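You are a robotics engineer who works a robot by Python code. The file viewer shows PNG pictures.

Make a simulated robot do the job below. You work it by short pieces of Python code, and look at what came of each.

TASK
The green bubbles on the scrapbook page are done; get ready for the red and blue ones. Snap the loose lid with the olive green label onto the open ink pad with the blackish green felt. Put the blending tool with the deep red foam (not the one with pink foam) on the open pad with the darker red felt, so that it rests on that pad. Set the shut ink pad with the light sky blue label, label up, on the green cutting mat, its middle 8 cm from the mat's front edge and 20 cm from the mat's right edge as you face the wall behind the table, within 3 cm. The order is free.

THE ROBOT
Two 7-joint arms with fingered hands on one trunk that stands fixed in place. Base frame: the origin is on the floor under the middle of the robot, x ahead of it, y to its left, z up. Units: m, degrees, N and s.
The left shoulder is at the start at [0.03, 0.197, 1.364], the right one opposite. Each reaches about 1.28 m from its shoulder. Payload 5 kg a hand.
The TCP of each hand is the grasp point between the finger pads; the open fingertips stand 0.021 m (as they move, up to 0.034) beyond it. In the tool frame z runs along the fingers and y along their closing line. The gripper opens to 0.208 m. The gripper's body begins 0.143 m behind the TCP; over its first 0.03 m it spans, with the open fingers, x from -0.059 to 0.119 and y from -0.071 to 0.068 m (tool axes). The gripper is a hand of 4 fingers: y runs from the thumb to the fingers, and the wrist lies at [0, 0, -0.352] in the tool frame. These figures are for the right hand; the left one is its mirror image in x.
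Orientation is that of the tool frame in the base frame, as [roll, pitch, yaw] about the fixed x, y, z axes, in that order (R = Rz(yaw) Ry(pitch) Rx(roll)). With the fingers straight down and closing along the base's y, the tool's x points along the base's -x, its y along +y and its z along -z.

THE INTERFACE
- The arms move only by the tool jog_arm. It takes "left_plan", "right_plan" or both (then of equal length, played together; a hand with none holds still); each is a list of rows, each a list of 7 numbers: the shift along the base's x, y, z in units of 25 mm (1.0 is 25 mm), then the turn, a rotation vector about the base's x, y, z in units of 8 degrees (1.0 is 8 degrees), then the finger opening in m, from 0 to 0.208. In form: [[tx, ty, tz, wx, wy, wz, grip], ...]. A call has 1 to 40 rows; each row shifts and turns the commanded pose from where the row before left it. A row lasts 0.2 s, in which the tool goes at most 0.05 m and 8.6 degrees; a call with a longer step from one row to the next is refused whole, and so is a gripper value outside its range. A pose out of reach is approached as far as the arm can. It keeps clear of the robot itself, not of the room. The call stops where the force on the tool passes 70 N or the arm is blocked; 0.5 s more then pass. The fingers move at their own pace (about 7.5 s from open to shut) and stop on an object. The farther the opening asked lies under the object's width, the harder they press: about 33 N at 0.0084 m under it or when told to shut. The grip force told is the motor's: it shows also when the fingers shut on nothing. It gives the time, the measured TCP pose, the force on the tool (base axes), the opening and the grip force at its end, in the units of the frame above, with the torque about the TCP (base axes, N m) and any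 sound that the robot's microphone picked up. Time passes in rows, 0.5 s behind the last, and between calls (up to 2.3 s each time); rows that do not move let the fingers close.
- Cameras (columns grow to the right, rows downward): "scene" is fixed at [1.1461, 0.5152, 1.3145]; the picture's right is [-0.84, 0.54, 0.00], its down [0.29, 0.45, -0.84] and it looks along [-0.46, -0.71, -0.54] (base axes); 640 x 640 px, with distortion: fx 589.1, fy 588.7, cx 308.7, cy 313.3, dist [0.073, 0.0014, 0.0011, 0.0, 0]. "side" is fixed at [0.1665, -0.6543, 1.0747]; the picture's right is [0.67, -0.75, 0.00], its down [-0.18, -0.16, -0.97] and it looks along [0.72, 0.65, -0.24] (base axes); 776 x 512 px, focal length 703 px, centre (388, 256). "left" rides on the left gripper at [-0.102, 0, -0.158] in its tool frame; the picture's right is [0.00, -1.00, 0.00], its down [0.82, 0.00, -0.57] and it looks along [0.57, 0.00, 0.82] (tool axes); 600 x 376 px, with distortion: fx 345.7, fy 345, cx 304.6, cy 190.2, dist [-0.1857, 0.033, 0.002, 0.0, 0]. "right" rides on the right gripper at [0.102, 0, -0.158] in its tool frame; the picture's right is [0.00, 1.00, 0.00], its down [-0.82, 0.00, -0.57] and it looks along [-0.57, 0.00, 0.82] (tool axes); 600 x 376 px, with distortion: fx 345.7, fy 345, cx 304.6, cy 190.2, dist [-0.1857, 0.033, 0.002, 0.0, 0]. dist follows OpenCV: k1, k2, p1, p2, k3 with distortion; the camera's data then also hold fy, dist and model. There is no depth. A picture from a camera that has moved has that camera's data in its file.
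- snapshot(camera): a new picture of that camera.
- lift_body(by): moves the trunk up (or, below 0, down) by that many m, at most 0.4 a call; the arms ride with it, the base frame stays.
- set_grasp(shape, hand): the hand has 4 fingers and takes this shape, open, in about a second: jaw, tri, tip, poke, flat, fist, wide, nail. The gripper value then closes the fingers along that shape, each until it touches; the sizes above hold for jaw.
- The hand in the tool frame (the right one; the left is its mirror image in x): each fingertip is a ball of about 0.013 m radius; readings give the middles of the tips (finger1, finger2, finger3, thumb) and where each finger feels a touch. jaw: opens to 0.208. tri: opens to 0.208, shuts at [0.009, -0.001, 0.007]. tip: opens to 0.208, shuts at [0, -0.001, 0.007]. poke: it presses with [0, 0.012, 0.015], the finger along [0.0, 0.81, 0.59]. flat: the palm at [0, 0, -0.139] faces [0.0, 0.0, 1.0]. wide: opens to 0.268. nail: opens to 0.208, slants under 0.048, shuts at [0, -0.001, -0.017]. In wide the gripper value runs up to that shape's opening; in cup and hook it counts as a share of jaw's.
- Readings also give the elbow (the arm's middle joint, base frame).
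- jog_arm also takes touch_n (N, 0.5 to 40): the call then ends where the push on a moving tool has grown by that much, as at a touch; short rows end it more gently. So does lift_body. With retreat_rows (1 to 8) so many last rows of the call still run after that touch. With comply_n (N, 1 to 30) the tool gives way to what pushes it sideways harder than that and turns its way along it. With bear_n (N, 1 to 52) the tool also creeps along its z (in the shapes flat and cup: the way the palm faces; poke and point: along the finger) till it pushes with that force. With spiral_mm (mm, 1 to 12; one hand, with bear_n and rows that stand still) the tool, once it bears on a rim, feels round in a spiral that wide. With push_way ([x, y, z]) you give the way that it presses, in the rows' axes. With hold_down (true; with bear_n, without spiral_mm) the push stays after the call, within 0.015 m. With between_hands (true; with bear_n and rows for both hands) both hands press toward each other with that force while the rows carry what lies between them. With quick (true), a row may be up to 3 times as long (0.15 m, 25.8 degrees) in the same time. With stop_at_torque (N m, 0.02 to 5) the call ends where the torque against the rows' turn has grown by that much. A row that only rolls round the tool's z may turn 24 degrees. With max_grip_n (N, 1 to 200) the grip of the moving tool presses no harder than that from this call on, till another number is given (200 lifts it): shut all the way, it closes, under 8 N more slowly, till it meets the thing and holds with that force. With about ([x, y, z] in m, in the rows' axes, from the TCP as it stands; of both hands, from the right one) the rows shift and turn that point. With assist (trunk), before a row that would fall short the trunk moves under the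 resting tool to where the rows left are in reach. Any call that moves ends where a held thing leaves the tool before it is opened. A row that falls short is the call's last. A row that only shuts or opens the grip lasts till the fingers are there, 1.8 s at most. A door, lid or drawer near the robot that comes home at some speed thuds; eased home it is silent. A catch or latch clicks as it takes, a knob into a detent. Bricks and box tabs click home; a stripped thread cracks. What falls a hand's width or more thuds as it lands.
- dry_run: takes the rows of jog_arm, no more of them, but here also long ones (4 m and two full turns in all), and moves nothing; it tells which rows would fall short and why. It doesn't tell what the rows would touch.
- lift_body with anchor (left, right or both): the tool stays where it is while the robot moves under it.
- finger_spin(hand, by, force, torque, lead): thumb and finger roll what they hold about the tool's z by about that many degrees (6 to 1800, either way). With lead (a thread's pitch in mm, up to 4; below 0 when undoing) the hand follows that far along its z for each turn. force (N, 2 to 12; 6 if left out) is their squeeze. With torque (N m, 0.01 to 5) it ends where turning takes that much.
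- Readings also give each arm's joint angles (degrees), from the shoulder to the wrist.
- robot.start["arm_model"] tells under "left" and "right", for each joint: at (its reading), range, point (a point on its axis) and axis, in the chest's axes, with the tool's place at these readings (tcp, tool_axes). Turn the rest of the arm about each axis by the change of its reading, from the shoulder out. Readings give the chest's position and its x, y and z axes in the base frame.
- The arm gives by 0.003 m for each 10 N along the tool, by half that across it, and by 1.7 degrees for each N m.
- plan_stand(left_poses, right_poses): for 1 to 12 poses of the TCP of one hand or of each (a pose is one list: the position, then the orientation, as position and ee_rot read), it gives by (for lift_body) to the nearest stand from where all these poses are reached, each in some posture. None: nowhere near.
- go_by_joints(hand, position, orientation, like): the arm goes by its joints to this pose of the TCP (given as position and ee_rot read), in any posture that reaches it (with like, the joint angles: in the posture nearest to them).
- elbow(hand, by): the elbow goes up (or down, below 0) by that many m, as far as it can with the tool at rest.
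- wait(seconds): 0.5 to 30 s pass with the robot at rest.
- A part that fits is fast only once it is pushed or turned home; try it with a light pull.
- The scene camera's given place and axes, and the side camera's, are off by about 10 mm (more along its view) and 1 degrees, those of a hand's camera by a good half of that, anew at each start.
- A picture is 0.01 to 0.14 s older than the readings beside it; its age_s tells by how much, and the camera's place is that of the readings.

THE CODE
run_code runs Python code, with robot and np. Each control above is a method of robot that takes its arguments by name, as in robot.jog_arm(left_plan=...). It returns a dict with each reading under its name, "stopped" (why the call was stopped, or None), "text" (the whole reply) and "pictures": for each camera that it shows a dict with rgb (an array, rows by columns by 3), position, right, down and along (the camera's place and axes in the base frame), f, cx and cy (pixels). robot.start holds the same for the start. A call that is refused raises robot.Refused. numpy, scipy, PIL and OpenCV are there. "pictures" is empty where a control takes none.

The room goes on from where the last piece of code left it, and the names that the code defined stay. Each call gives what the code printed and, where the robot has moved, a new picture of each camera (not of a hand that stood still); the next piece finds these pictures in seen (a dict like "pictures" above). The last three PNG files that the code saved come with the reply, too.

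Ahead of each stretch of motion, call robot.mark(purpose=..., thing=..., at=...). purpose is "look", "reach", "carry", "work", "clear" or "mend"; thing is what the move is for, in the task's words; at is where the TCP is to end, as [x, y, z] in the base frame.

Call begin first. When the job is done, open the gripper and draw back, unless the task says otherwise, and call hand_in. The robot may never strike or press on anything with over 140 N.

Request:
begin()

```text
The code runs in /workdir/runs/start0.
time: 0.0
left_position: [0.661, 0.2144, 1.0576]
left_ee_rot: [-179.9, -0.1, 180.0]
left_contact_force: [0.0, -0.9, -0.6]
left_wrist_torque: [0.01, 0.02, -0.01]
left_gripper_width: 0.2079
left_finger_force: 0.0
left_shape: jaw
left_fingertips: [[-0.0376, 0.1167, 0.0077], [0.0003, 0.117, 0.0084], [0.037, 0.117, 0.0081], [0.0, -0.1203, 0.0053]]
left_joint angles: [-12.4, 36.2, -16.1, 105.0, -16.4, 40.6, 101.8]
left_elbow: [0.3394, 0.2689, 1.7254]
right_position: [0.646, -0.3906, 1.0582]
right_ee_rot: [-179.9, -0.1, -179.9]
right_contact_force: [0.4, -0.4, 0.1]
right_wrist_torque: [-0.01, -0.02, 0.03]
right_gripper_width: 0.2079
right_finger_force: 0.0
right_shape: jaw
right_fingertips: [[0.0365, 0.1162, 0.009], [0.0005, 0.1161, 0.009], [-0.0368, 0.1165, 0.0089], [0.0004, -0.119, 0.0061]]
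right_joint angles: [27.6, 31.9, 16.5, 102.8, -39.1, 48.2, -76.8]
right_elbow: [0.2897, -0.4445, 1.6839]
trunk travel left (down, up): [-0.216, 0.274]
chest position: [0.0053, -0.001, 1.3617]
chest axes: [[1.0, -0.0002, -0.004], [0.0002, 1.0, 0.0007], [0.004, -0.0007, 1.0]]
at 0 s; pictures: scene, right, left, side
```

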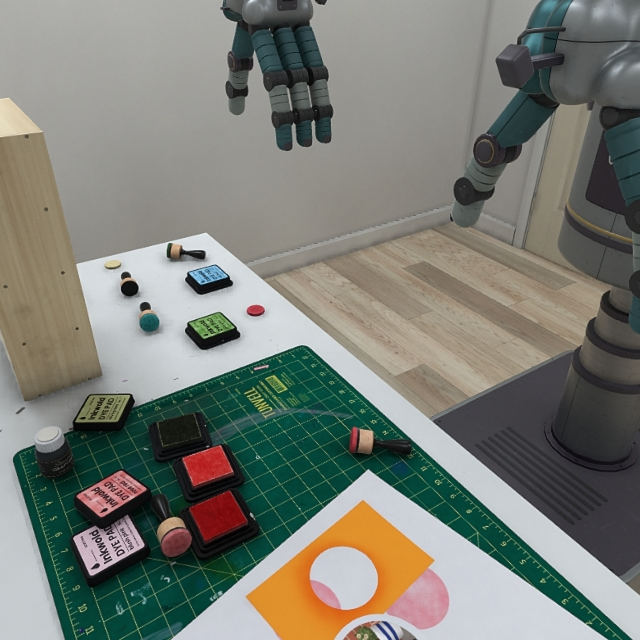

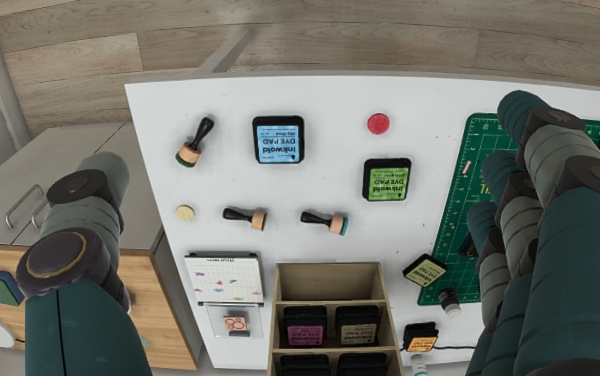

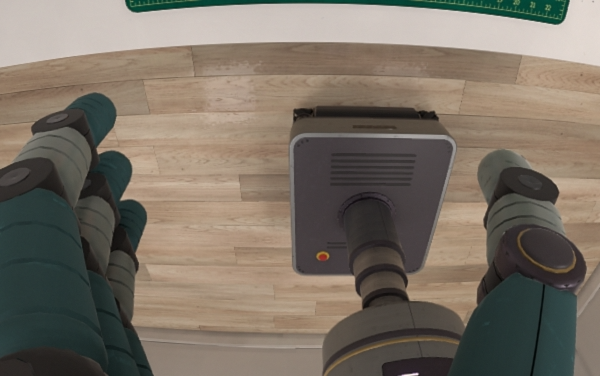

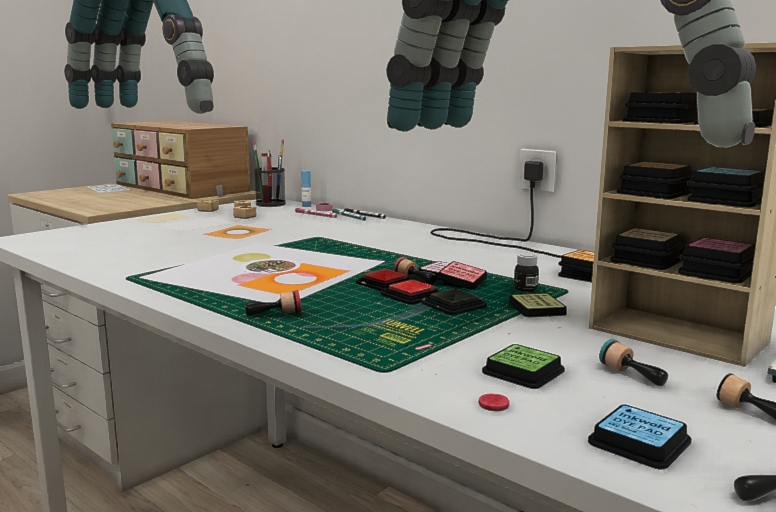

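```python
import numpy as np, cv2, json
from PIL import Image
S=robot.start
print(S.keys())
for k,p in S['pictures'].items():
    print(k,{a:(b if a!='rgb' else b.shape) for a,b in p.items()})
print(S['arm_model'])
def crop(p,box,scale,name):
    im=Image.fromarray(p['rgb'] if isinstance(p,dict) else p).crop(box)
    im=im.resize((int(im.width*scale),int(im.height*scale)),Image.BICUBIC)
    im.save(name)
P0=S['pictures']
crop(P0['scene'],(0,340,300,640),4,'a.png')
crop(P0['side'],(330,220,776,512),3,'b.png')
crop(P0['right'],(150,80,500,376),3.5,'c.png')
```

```text
dict_keys(['stopped', 'text', 'time', 'left_position', 'left_ee_rot', 'left_contact_force', 'left_wrist_torque', 'left_gripper_width', 'left_finger_force', 'left_shape', 'left_fingertips', 'left_joint angles', 'left_elbow', 'right_position', 'right_ee_rot', 'right_contact_force', 'right_wrist_torque', 'right_gripper_width', 'right_finger_force', 'right_shape', 'right_fingertips', 'right_joint angles', 'right_elbow', 'trunk travel left (down, up)', 'chest position', 'chest axes', 'pictures', 'arm_model'])
scene {'position': array([1.1461, 0.5152, 1.3145]), 'right': array([-0.841 ,  0.5411,  0.    ]), 'down': array([ 0.2914,  0.453 , -0.8426]), 'along': array([-0.4559, -0.7086, -0.5386]), 'f': 589.1, 'cx': 308.7, 'cy': 313.3, 'fy': 588.7, 'dist': array([0.073 , 0.0014, 0.0011, 0.    , 0.    ]), 'model': 'radial', 'age_s': 0.126, 'rgb': (640, 640, 3)}
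right {'position': array([ 0.5447, -0.3899,  1.2155]), 'right': array([0.0072, 1.    , 0.0018]), 'down': array([ 0.8219, -0.007 ,  0.5696]), 'along': array([ 0.5696, -0.0026, -0.822 ]), 'f': 345.7, 'cx': 304.6, 'cy': 190.2, 'fy': 345.0, 'dist': array([-0.1857,  0.033 ,  0.002 ,  0.    ,  0.    ]), 'model': 'radial', 'age_s': 0.135, 'rgb': (376, 600, 3)}
left {'position': array([0.7627, 0.2156, 1.2165]), 'right': array([ 3.1e-03, -1.0e+00, -6.0e-04]), 'down': array([-0.8198, -0.0029,  0.5727]), 'along': array([-0.5727, -0.0013, -0.8198]), 'f': 345.7, 'cx': 304.6, 'cy': 190.2, 'fy': 345.0, 'dist': array([-0.1857,  0.033 ,  0.002 ,  0.    ,  0.    ]), 'model': 'radial', 'age_s': 0.129, 'rgb': (376, 600, 3)}
side {'position': array([ 0.1665, -0.6543,  1.0747]), 'right': array([ 0.6664, -0.7456,  0.    ]), 'down': array([-0.1804, -0.1613, -0.9703]), 'along': array([ 0.7234,  0.6466, -0.242 ]), 'f': 703.4, 'cx': 388.0, 'cy': 256.0, 'age_s': 0.119, 'rgb': (512, 776, 3)}
{'left': {'at': [-12.4, 36.21, -16.12, 105.05, -16.43, 40.58, 101.84], 'range': [[-129.0, 129.0], [-84.0, 118.0], [-147.0, 147.0], [2.0, 147.0], [-164.0, 164.0], [-115.0, 115.0], [-172.0, 172.0]], 'point': [[0.0252, 0.1367, -0.1655], [0.0245, 0.1979, 0.0017], [0.1068, 0.2206, 0.117], [0.3343, 0.2694, 0.3618], [0.458, 0.2559, 0.2822], [0.6508, 0.2156, 0.0555], [0.6513, 0.2155, -0.0145]], 'axis': [[-0.0038, 0.3436, 0.9391], [0.216, 0.9172, -0.3347], [-0.5738, -0.1581, -0.8036], [-0.0119, 0.9827, -0.1849], [-0.6419, 0.1343, 0.7549], [0.2054, 0.9787, 0.0006], [-0.007, 0.0009, 1.0]], 'slides': [False, False, False, False, False, False, False], 'tcp': [0.6533, 0.2153, -0.2967], 'tool_axes': [[-1.0, 0.0002, -0.007], [0.0003, 1.0, -0.0009], [0.007, -0.0009, -1.0]]}, 'right': {'at': [27.59, 31.92, 16.53, 102.77, -39.09,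 48.25, -76.78], 'range': [[-129.0, 129.0], [-84.0, 118.0], [-147.0, 147.0], [2.0, 147.0], [-164.0, 164.0], [-115.0, 115.0], [-172.0, 172.0]], 'point': [[0.0252, -0.135, -0.1653], [0.0245, -0.1959, 0.002], [0.0913, -0.2706, 0.1047], [0.2841, -0.4425, 0.3221], [0.4151, -0.4398, 0.2539], [0.6346, -0.3888, 0.0554], [0.6351, -0.3888, -0.0146]], 'axis': [[0.0038, 0.3422, -0.9396], [0.4619, 0.8328, 0.3052], [0.4657, -0.5206, 0.7157], [0.2281, 0.852, 0.4713], [0.731, 0.17, -0.6609], [-0.2286, 0.9735, -0.0025], [0.007, -0.0009, -1.0]], 'slides': [False, False, False, False, False, False, False], 'tcp': [0.6371, -0.3891, -0.2967], 'tool_axes': [[-1.0, 0.0002, -0.007], [0.0002, 1.0, -0.0009], [0.007, -0.0009, -1.0]]}}
at 0 s; pictures: a.png, b.png, c.png
```

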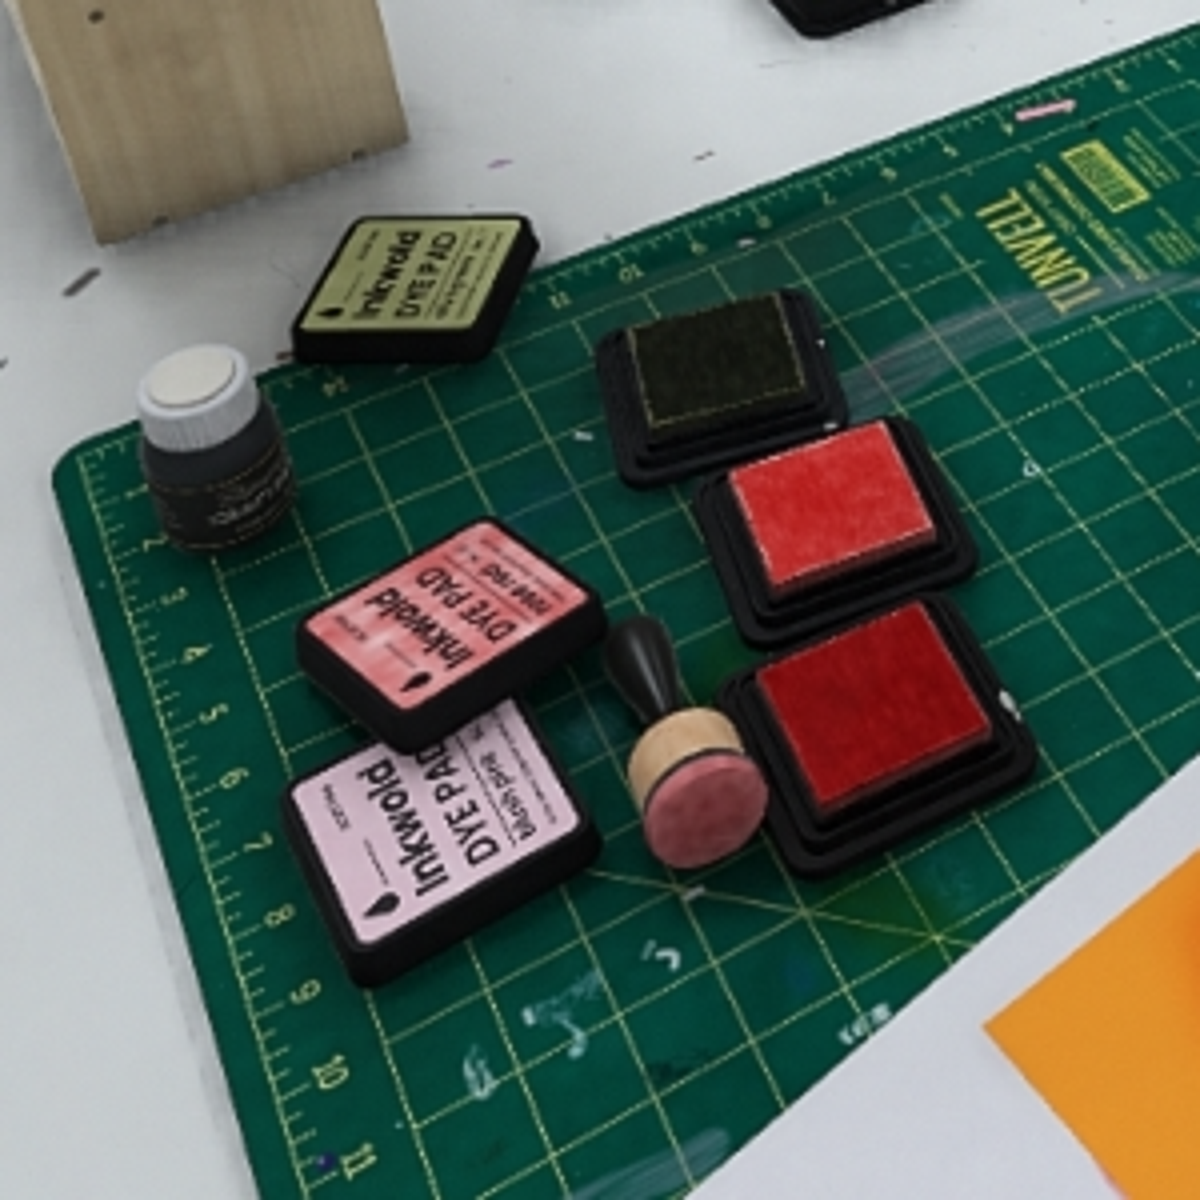

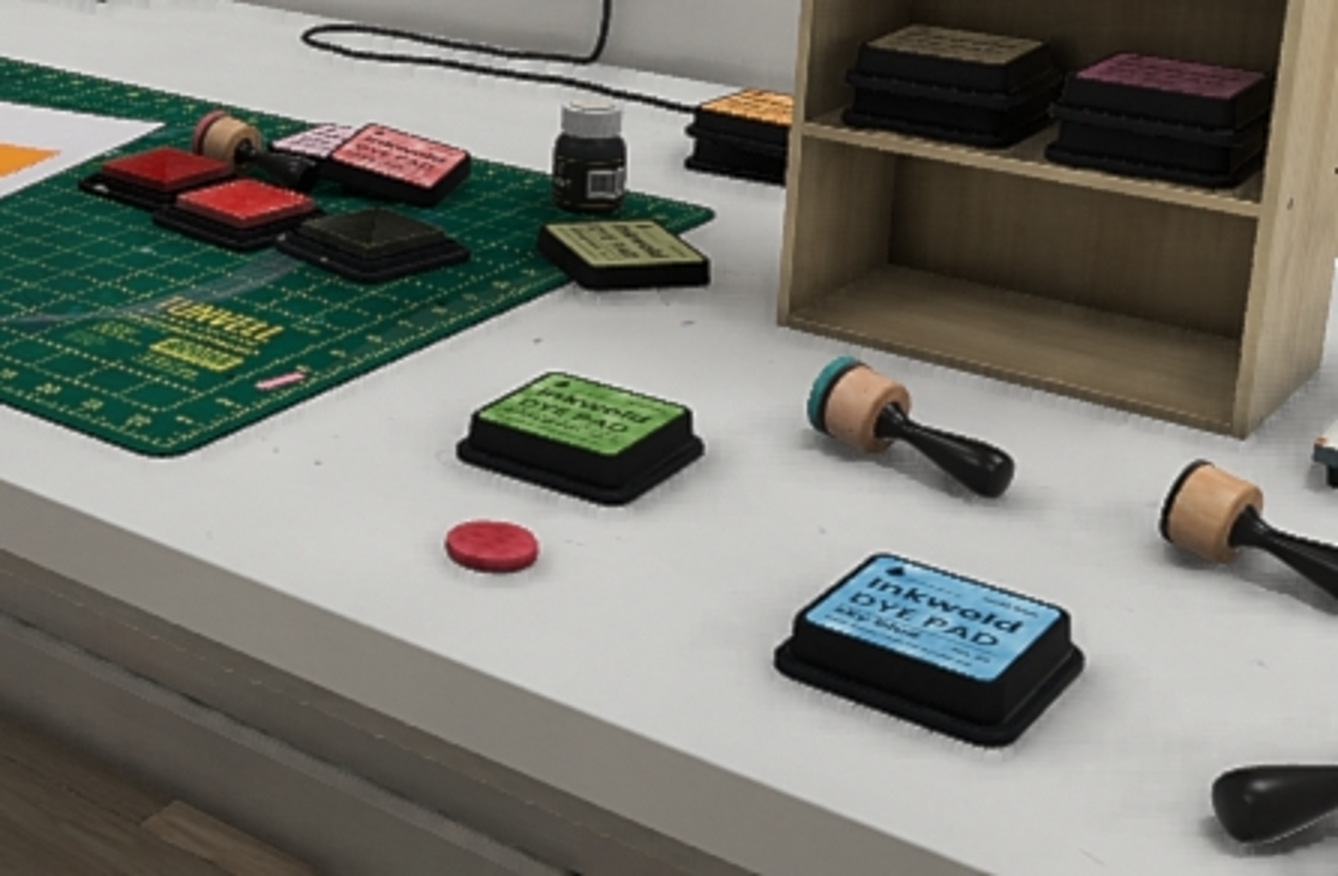

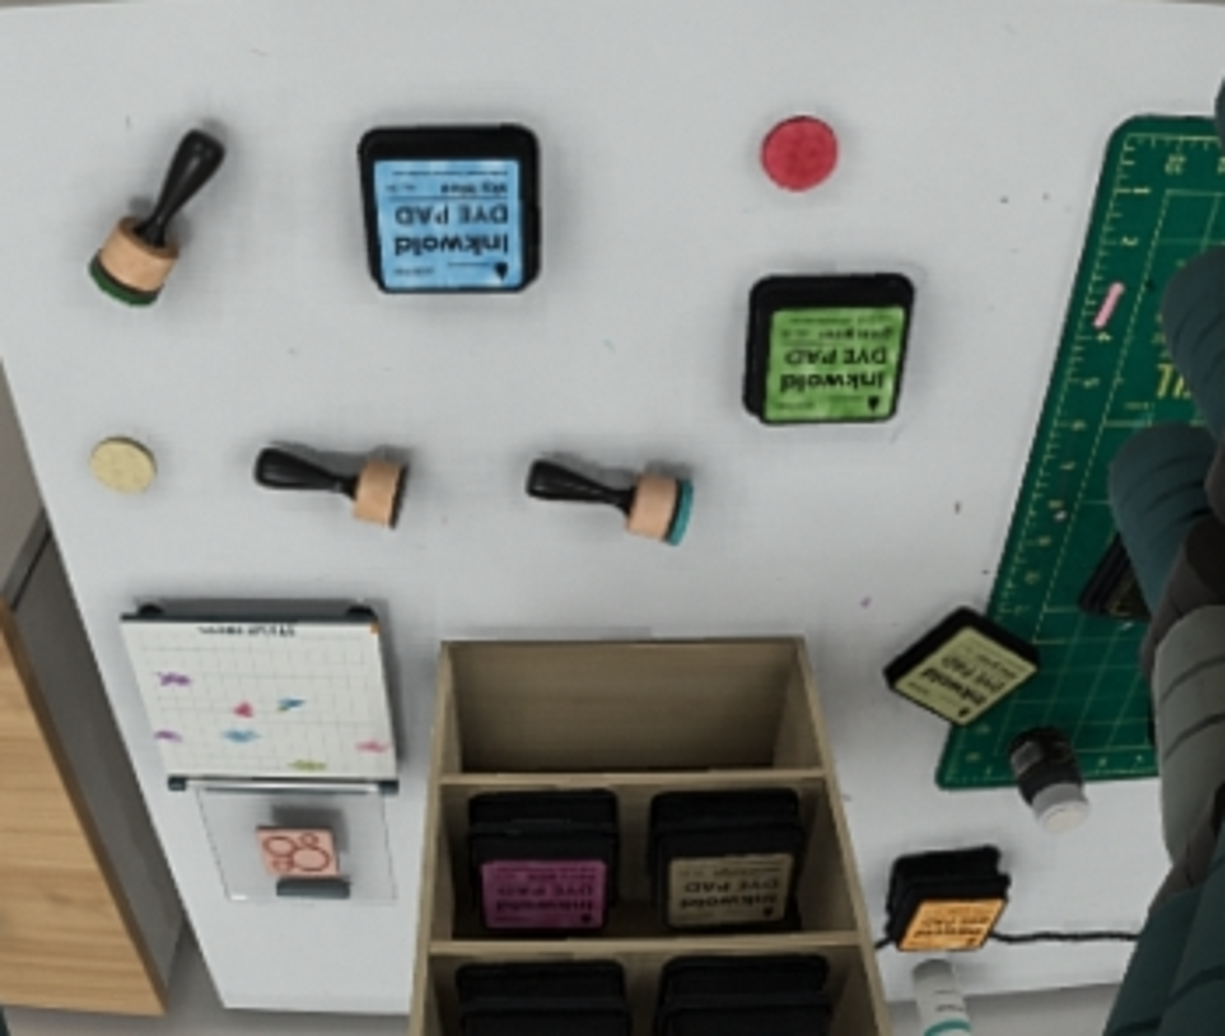

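```python
from PIL import ImageDraw
def gcrop(p,box,scale,name,step=10,pts=None,gamma=1.0,lines=None):
    a=p['rgb'] if isinstance(p,dict) else p
    if gamma!=1.0: a=(255*(a/255.)**gamma).astype(np.uint8)
    im=Image.fromarray(a).crop(box)
    im=im.resize((int(im.width*scale),int(im.height*scale)),Image.BICUBIC)
    d=ImageDraw.Draw(im)
    f=lambda u,v:((u+0.5-box[0])*scale,(v+0.5-box[1])*scale)
    for u in range((box[0]//step+1)*step,box[2],step):
        x,_=f(u,0); d.line([(x,0),(x,8)],fill=(255,0,255)); d.text((x-8,10),str(u),fill=(255,0,255))
    for v in range((box[1]//step+1)*step,box[3],step):
        _,y=f(0,v); d.line([(0,y),(8,y)],fill=(255,0,255)); d.text((10,y-5),str(v),fill=(255,0,255))
    if pts is not None:
        for q in pts:
            x,y=f(*q); d.ellipse([x-2,y-2,x+2,y+2],outline=(0,255,255))
    if lines is not None:
        for L in lines:
            d.line([f(*q) for q in L],fill=(0,255,255),width=1)
    im.save(name)
def avgshot(cam,n=6):
    ps=[robot.snapshot(camera=cam)['pictures'][cam] for i in range(n)]
    p=dict(ps[0]); p['rgb']=np.mean([q['rgb'].astype(float) for q in ps],0).round().astype(np.uint8)
    return p
A0={c:avgshot(c,4) for c in ['scene','side','right','left']}
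gcrop(A0['scene'],(80,220,340,400),5,'a.png')
gcrop(A0['scene'],(280,330,480,530),6,'b.png')
gcrop(A0['side'],(110,220,440,400),4.5,'c.png')
```

```text
at 0 s; pictures: a.png, b.png, c.png
```

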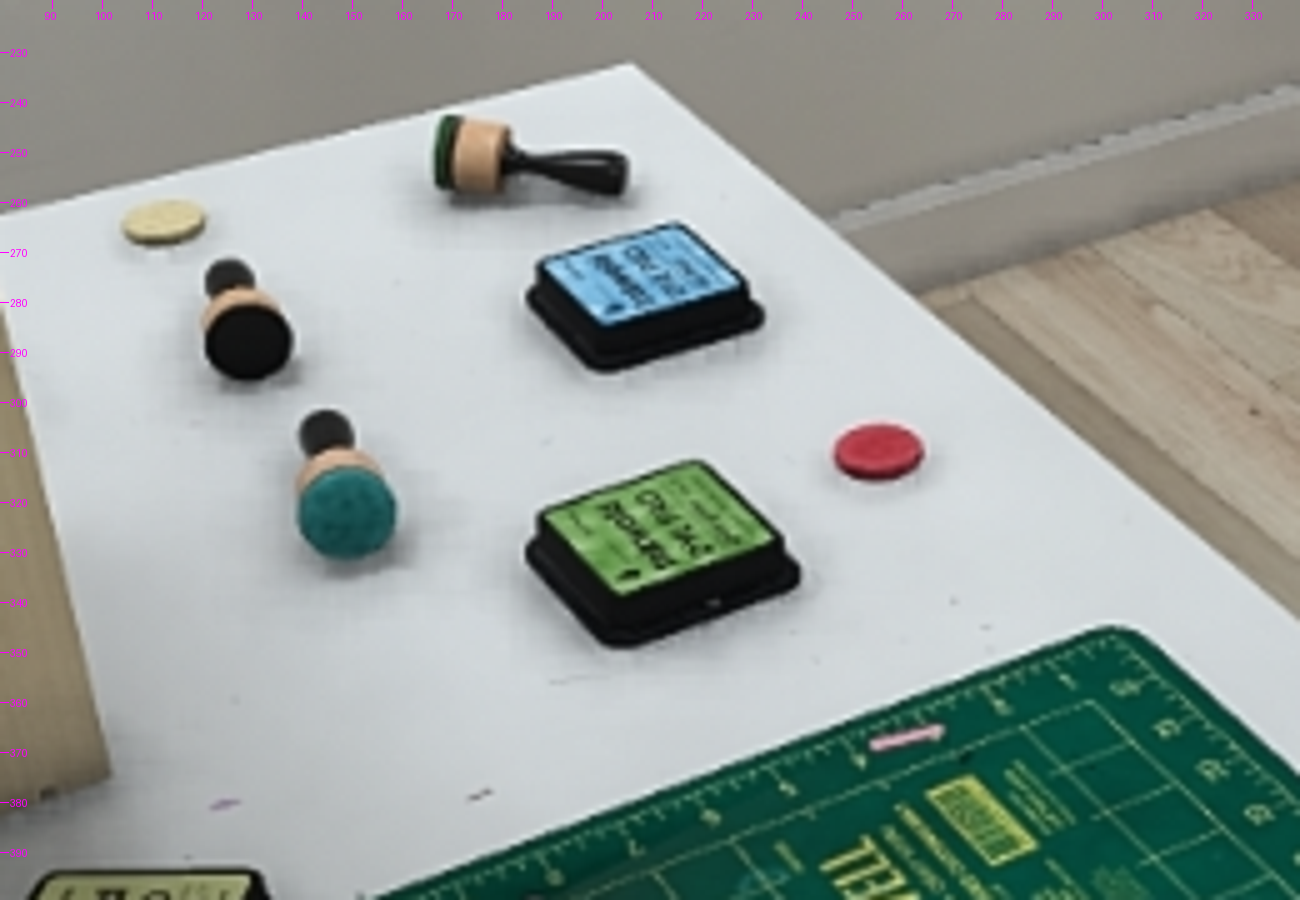

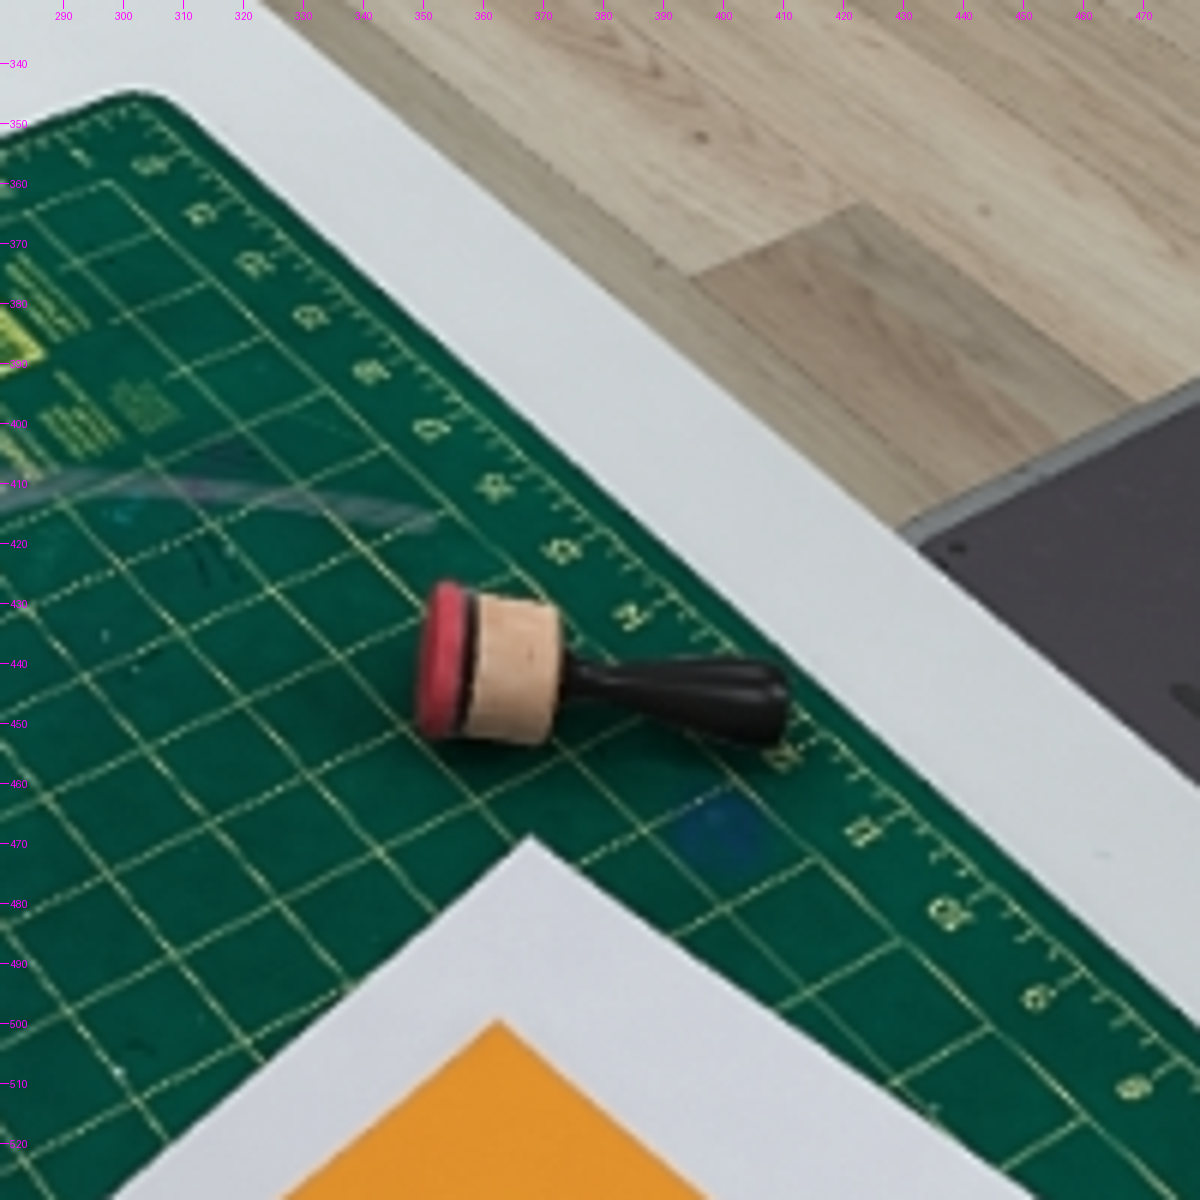

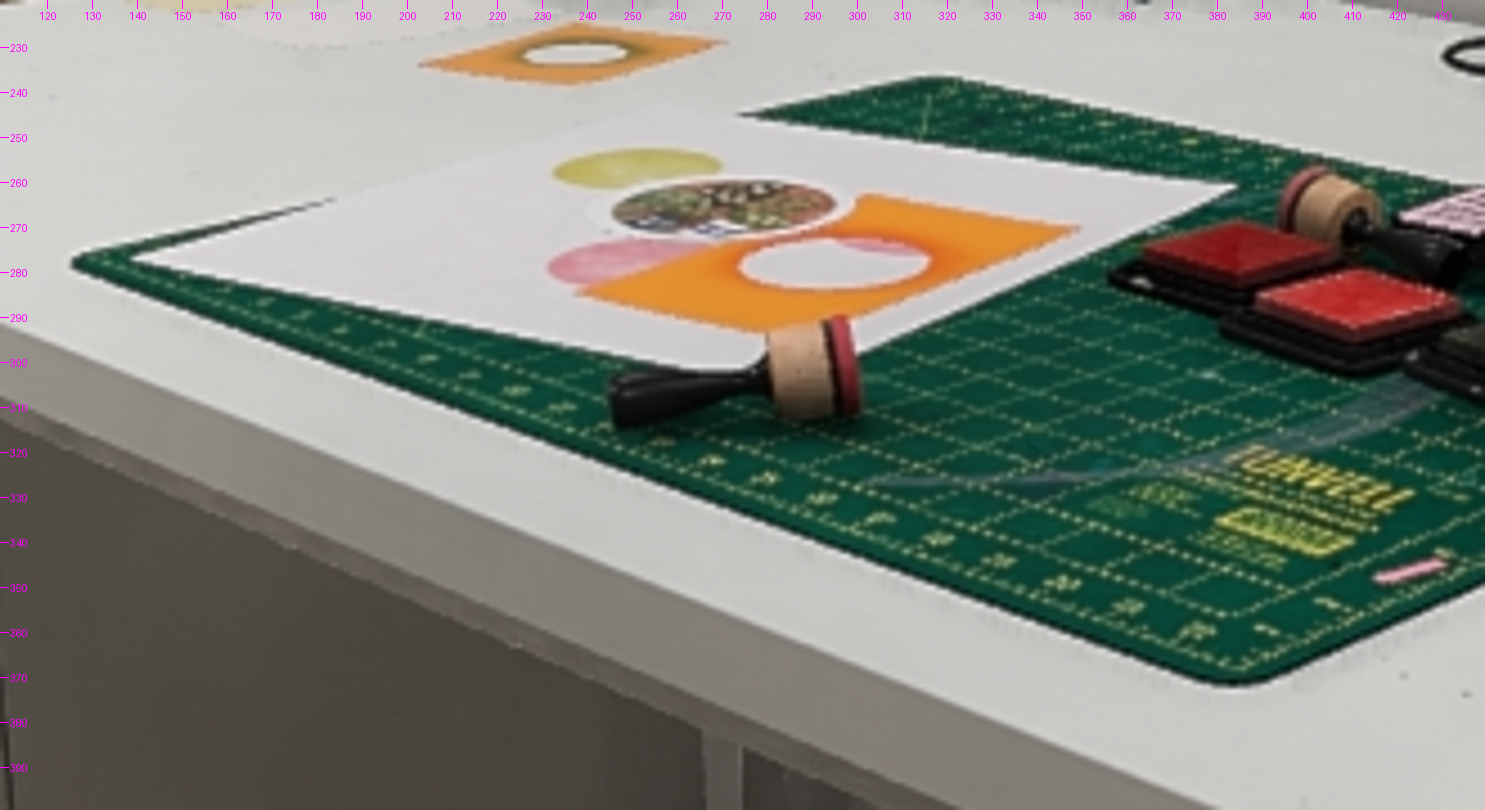

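```python
gcrop(A0['side'],(460,320,720,490),5.5,'a.png')
gcrop(A0['right'],(230,95,500,225),5.5,'b.png')
gcrop(A0['right'],(360,220,500,360),8,'c.png')
```

```text
at 0 s; pictures: a.png, b.png, c.png
```

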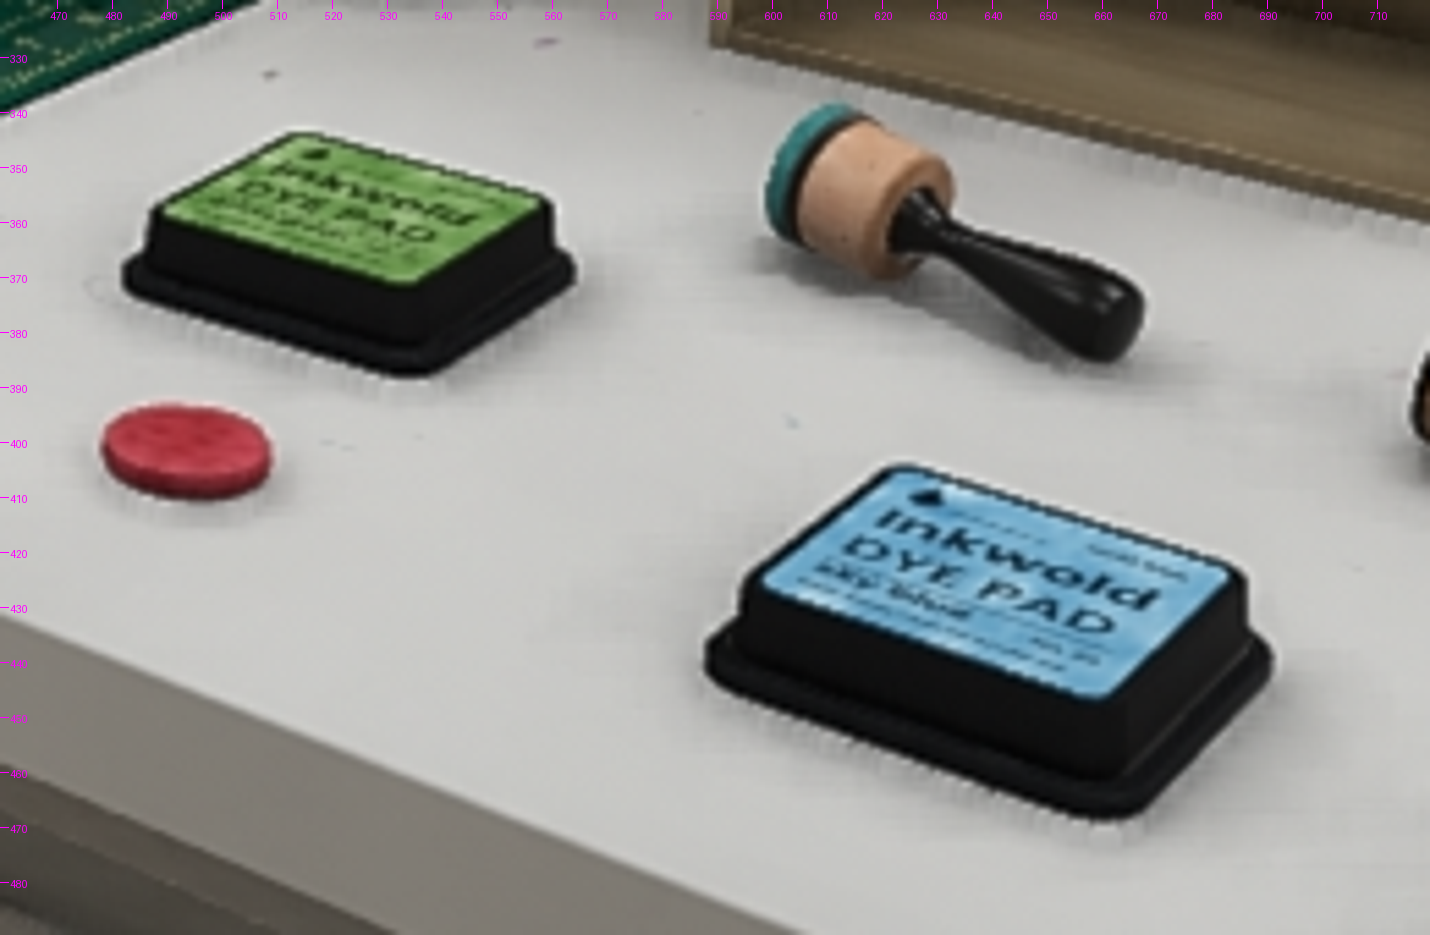

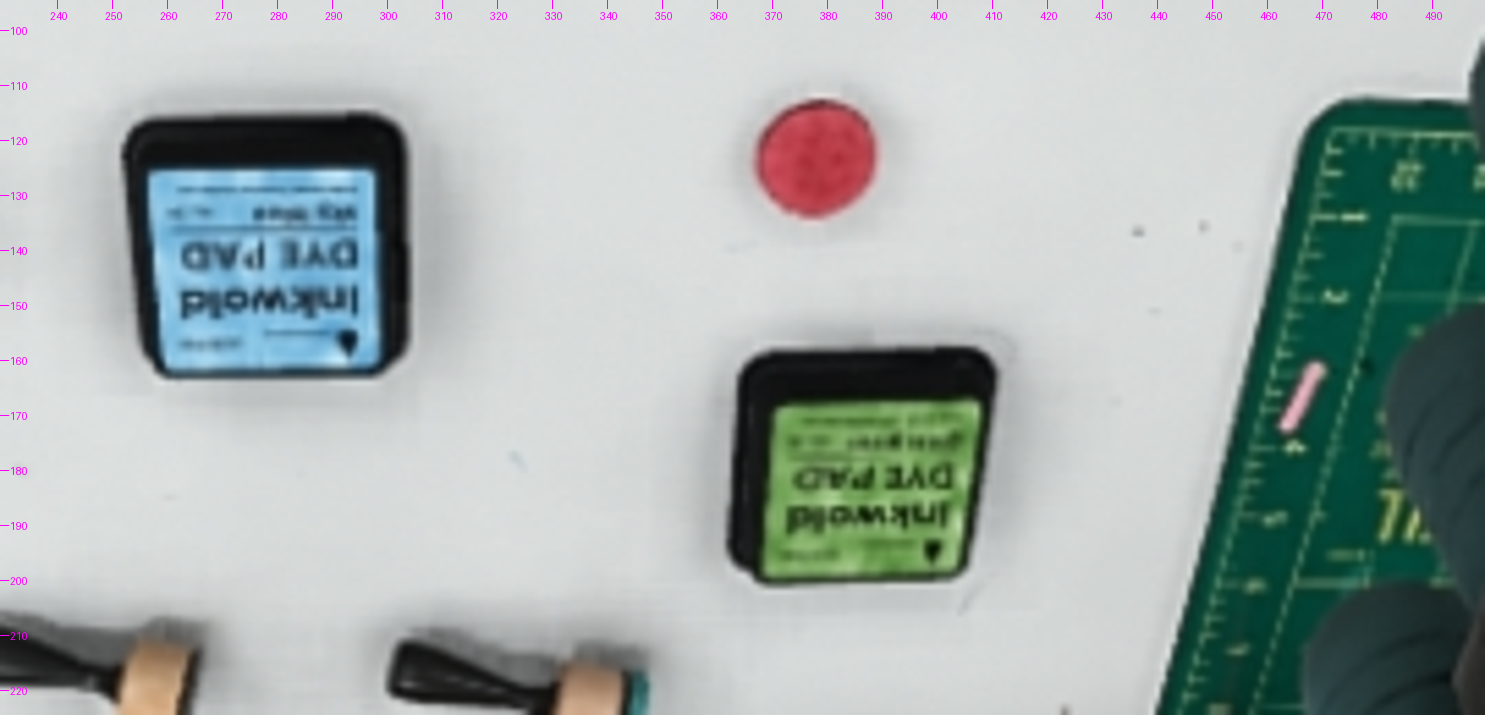

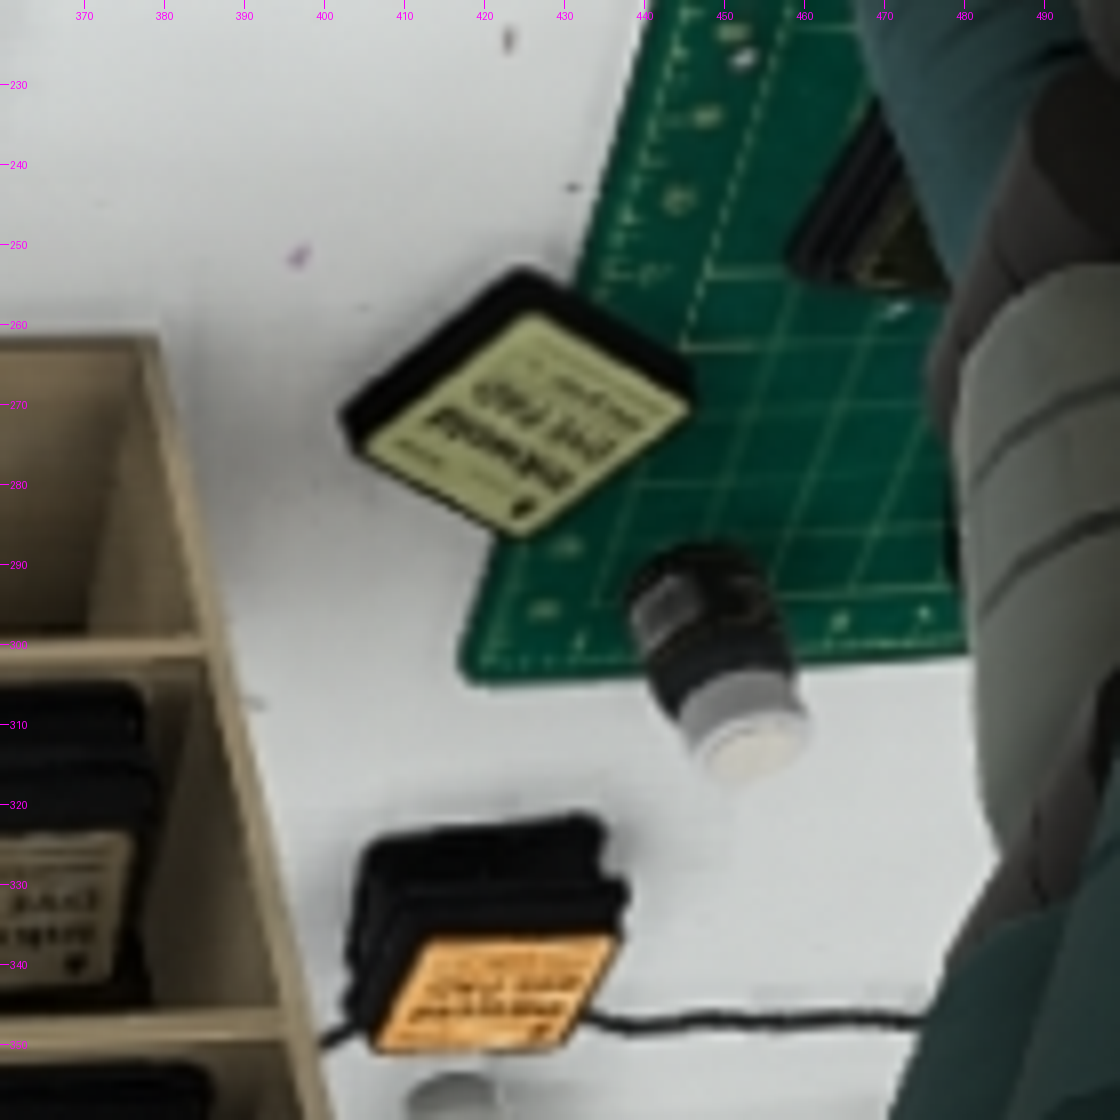

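```python
gcrop(A0['side'],(410,260,590,340),8,'a.png',gamma=0.6)
gcrop(A0['scene'],(60,380,230,480),8,'b.png',gamma=0.6)
gcrop(A0['left'],(100,0,600,100),3,'c.png')
```

```text
at 0 s; pictures: a.png, b.png, c.png
```

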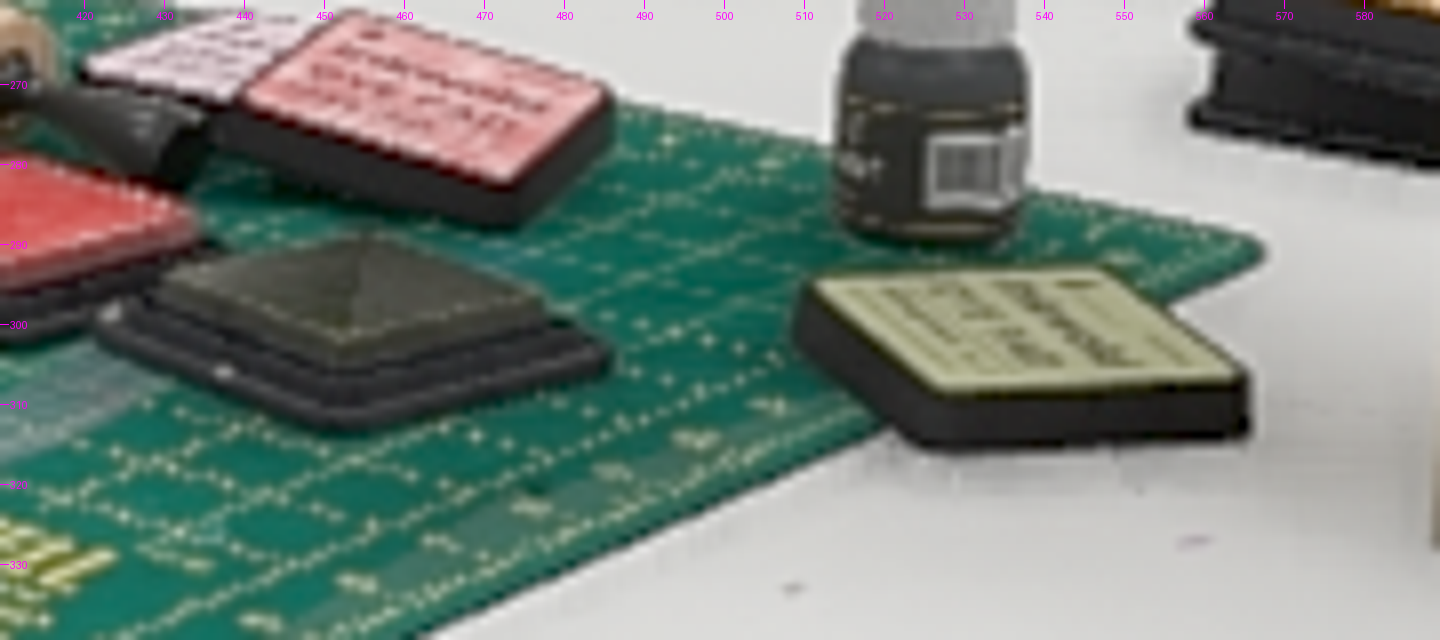

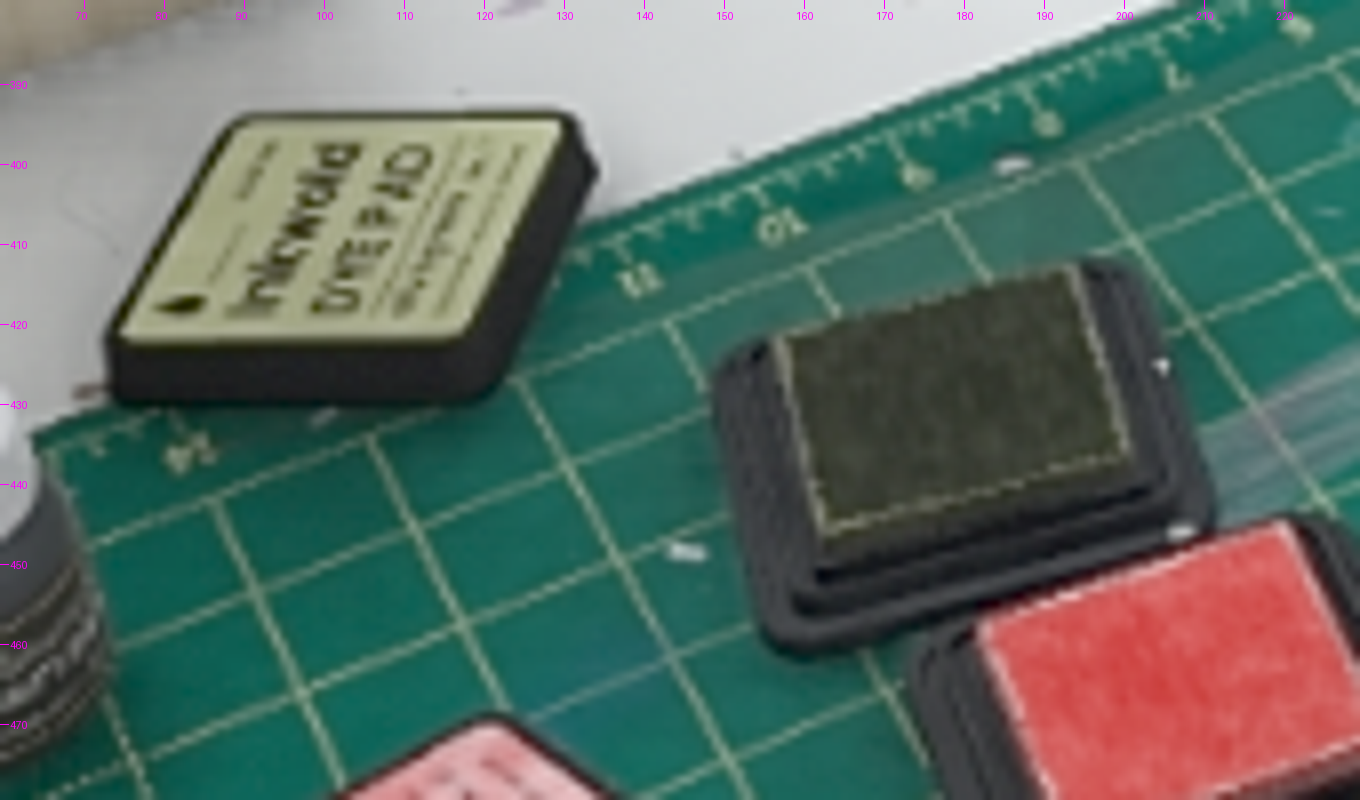

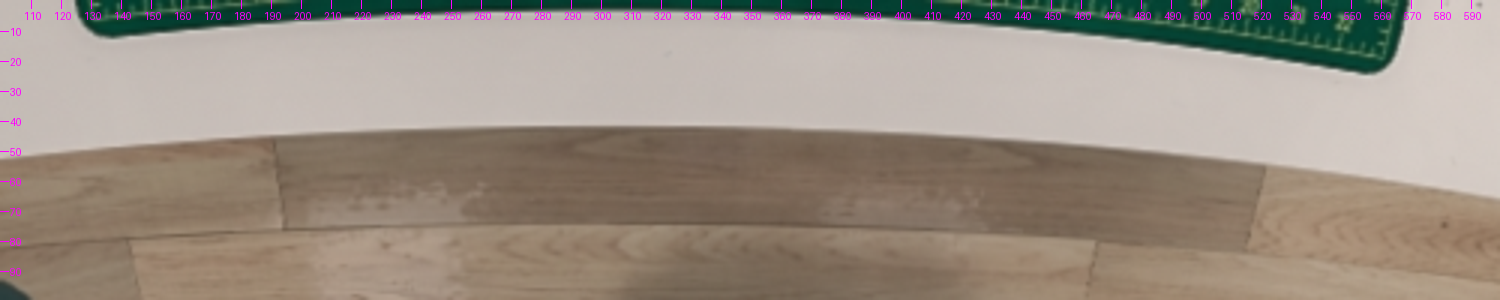

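```python
from scipy.spatial.transform import Rotation as Rot
from scipy.optimize import least_squares
def camR(p): 
    M=np.array([p['right'],p['down'],p['along']],float).T
    u,s,vt=np.linalg.svd(M); return u@vt
def K_of(p): return np.array([[p['f'],0,p['cx']],[0,p.get('fy',p['f']),p['cy']],[0,0,1.]]), np.array(p.get('dist',np.zeros(5)),float)
def pose(p,c):
    R=camR(p); return R@Rot.from_rotvec(c[3:6]).as_matrix(), np.array(p['position'])+R@c[:3]
def proj(p,c,X):
    R,t=pose(p,c); X=np.atleast_2d(X); Y=(X-t)@R
    K,d=K_of(p); x=Y[:,0]/Y[:,2]; y=Y[:,1]/Y[:,2]; r2=x*x+y*y
    k=1+d[0]*r2+d[1]*r2**2+d[4]*r2**3
    xd=x*k+2*d[2]*x*y+d[3]*(r2+2*x*x); yd=y*k+d[2]*(r2+2*y*y)+2*d[3]*x*y
    return np.c_[K[0,0]*xd+K[0,2]-0.5,K[1,1]*yd+K[1,2]-0.5]
def ray(p,c,uv):
    K,d=K_of(p); R,t=pose(p,c)
    n=cv2.undistortPointsIter(np.array([[uv]],float)+0.5,K,d,None,None,(3,100,1e-9))[0,0]
    v=R@np.array([n[0],n[1],1]); return t,v/np.linalg.norm(v)
def onz(p,c,uv,z):
    t,v=ray(p,c,uv); return t+v*(z-t[2])/v[2]
def tri(obs):
    A=np.zeros((3,3));b=np.zeros(3)
    for p,c,uv in obs:
        t,v=ray(p,c,uv); M=np.eye(3)-np.outer(v,v); A+=M;b+=M@t
    return np.linalg.solve(A,b)
def toolR(r,h): return Rot.from_euler('xyz',r[h+'_ee_rot'],degrees=True).as_matrix()
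def tips(r,h): return np.array(r[h+'_position'])+np.array(r[h+'_fingertips'])@toolR(r,h).T
Z6=np.zeros(6)
try:
    ray(A0['scene'],Z6,(1,1))
except Exception as e:
    print(e)
    def ray(p,c,uv):
        K,d=K_of(p); R,t=pose(p,c)
        xd=(uv[0]+0.5-K[0,2])/K[0,0]; yd=(uv[1]+0.5-K[1,2])/K[1,1]; x,y=xd,yd
        for i in range(60):
            r2=x*x+y*y;k=1+d[0]*r2+d[1]*r2**2+d[4]*r2**3
            x,y=(xd-2*d[2]*x*y-d[3]*(r2+2*x*x))/k,(yd-d[2]*(r2+2*y*y)-2*d[3]*x*y)/k
        v=R@np.array([x,y,1]); return t,v/np.linalg.norm(v)
PT={
'bluedrop':dict(scene=(202.2,281.2),side=(628.3,410),right=(292.7,156.7)),
'greendrop':dict(scene=(205,334.3),side=(517,347.3),right=(399,194.7)),
'olivedrop':dict(scene=(82.3,417.6),side=(543.5,295),right=(424.7,283.2)),
'disc':dict(scene=(255.2,308.8),side=(493.5,400.5),right=(378,123.8)),
'pink':dict(scene=(260.8,367),side=(423,346.3),right=(466.1,166.6)),
't_purple':dict(scene=(124.5,380.3),side=(558.8,327.1),right=(396.8,251.5)),
't_brown':dict(scene=(175.7,378.4),side=(508.6,333),right=(423,224.5)),
't_g1':dict(scene=(270.2,339.8),side=(435.4,373.7),right=(436.4,136.5)),
't_g2':dict(scene=(276.6,344.8),side=(421.5,369.7),right=(448.3,135.7)),
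't_blue':dict(scene=(188.7,307.7),side=(603.7,396.4),right=(323.5,178)),
't_shelf':dict(scene=(101.8,374.3),side=(588.7,327.7),right=(379.3,261.7)),
'ruler':dict(scene=(301.8,346.5),side=(384,367.5),right=(471.6,118.3),left=(560,19)),
'orange':dict(scene=(245.7,596.2),side=(349.7,270.3)),
}
for k,o in PT.items():
    X=tri([(A0[c],Z6,uv) for c,uv in o.items()])
    print(k,X.round(4),[(c,(proj(A0[c],Z6,X)[0]-uv).round(1).tolist()) for c,uv in o.items()])
gcrop(A0['scene'],(200,60,520,250),4.5,'a.png',pts=list(proj(A0['scene'],Z6,tips(S,'right')))+list(proj(A0['scene'],Z6,tips(S,'left'))))
gcrop(A0['side'],(50,40,250,140),6,'b.png',pts=list(proj(A0['side'],Z6,tips(S,'left'))))
gcrop(A0['side'],(370,60,776,170),3.7,'c.png',pts=list(proj(A0['side'],Z6,tips(S,'right'))))
```

```text
bluedrop [ 0.7923 -0.4087  0.7651] [('scene', [-1.5, 0.5]), ('side', [-1.1, -3.0]), ('right', [-0.6, -2.6])]
greendrop [ 0.8619 -0.2402  0.7669] [('scene', [-1.2, 0.9]), ('side', [-0.8, -3.3]), ('right', [-1.0, -2.4])]
olivedrop [ 1.0801 -0.1516  0.7659] [('scene', [-2.5, 0.7]), ('side', [-0.8, -3.9]), ('right', [-1.1, -3.3])]
disc [ 0.7458 -0.2844  0.7525] [('scene', [-0.8, 1.0]), ('side', [-0.6, -3.2]), ('right', [-1.0, -2.0])]
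pink [ 0.8184 -0.1308  0.7524] [('scene', [-0.5, 1.2]), ('side', [-0.6, -3.2]), ('right', [-1.4, -1.8])]
t_purple [ 1.0045 -0.2187  0.7501] [('scene', [-2.2, 0.6]), ('side', [-1.2, -3.6]), ('right', [-1.2, -3.0])]
t_brown [ 0.9389 -0.1803  0.7501] [('scene', [-1.7, 0.9]), ('side', [-0.9, -3.6]), ('right', [-1.1, -2.8])]
t_g1 [ 0.7676 -0.1907  0.7487] [('scene', [-0.4, 1.1]), ('side', [-0.4, -3.1]), ('right', [-1.3, -1.6])]
t_g2 [ 0.7658 -0.1719  0.749 ] [('scene', [-0.1, 1.2]), ('side', [-0.1, -3.2]), ('right', [-1.3, -1.6])]
t_blue [ 0.8415 -0.3614  0.7477] [('scene', [-1.5, 0.6]), ('side', [-1.1, -3.1]), ('right', [-0.8, -2.5])]
t_shelf [ 1.029  -0.2502  0.7511] [('scene', [-2.5, 0.7]), ('side', [-1.6, -4.2]), ('right', [-1.4, -3.4])]
ruler [ 0.7341 -0.1418  0.7523] [('scene', [0.9, 0.8]), ('side', [0.2, -2.4]), ('right', [-1.1, -1.8]), ('left', [0.6, -1.3])]
orange [1.0073 0.185  0.7523] [('scene', [0.6, 0.2]), ('side', [0.3, -0.1])]
at 0 s; pictures: a.png, b.png, c.png
```

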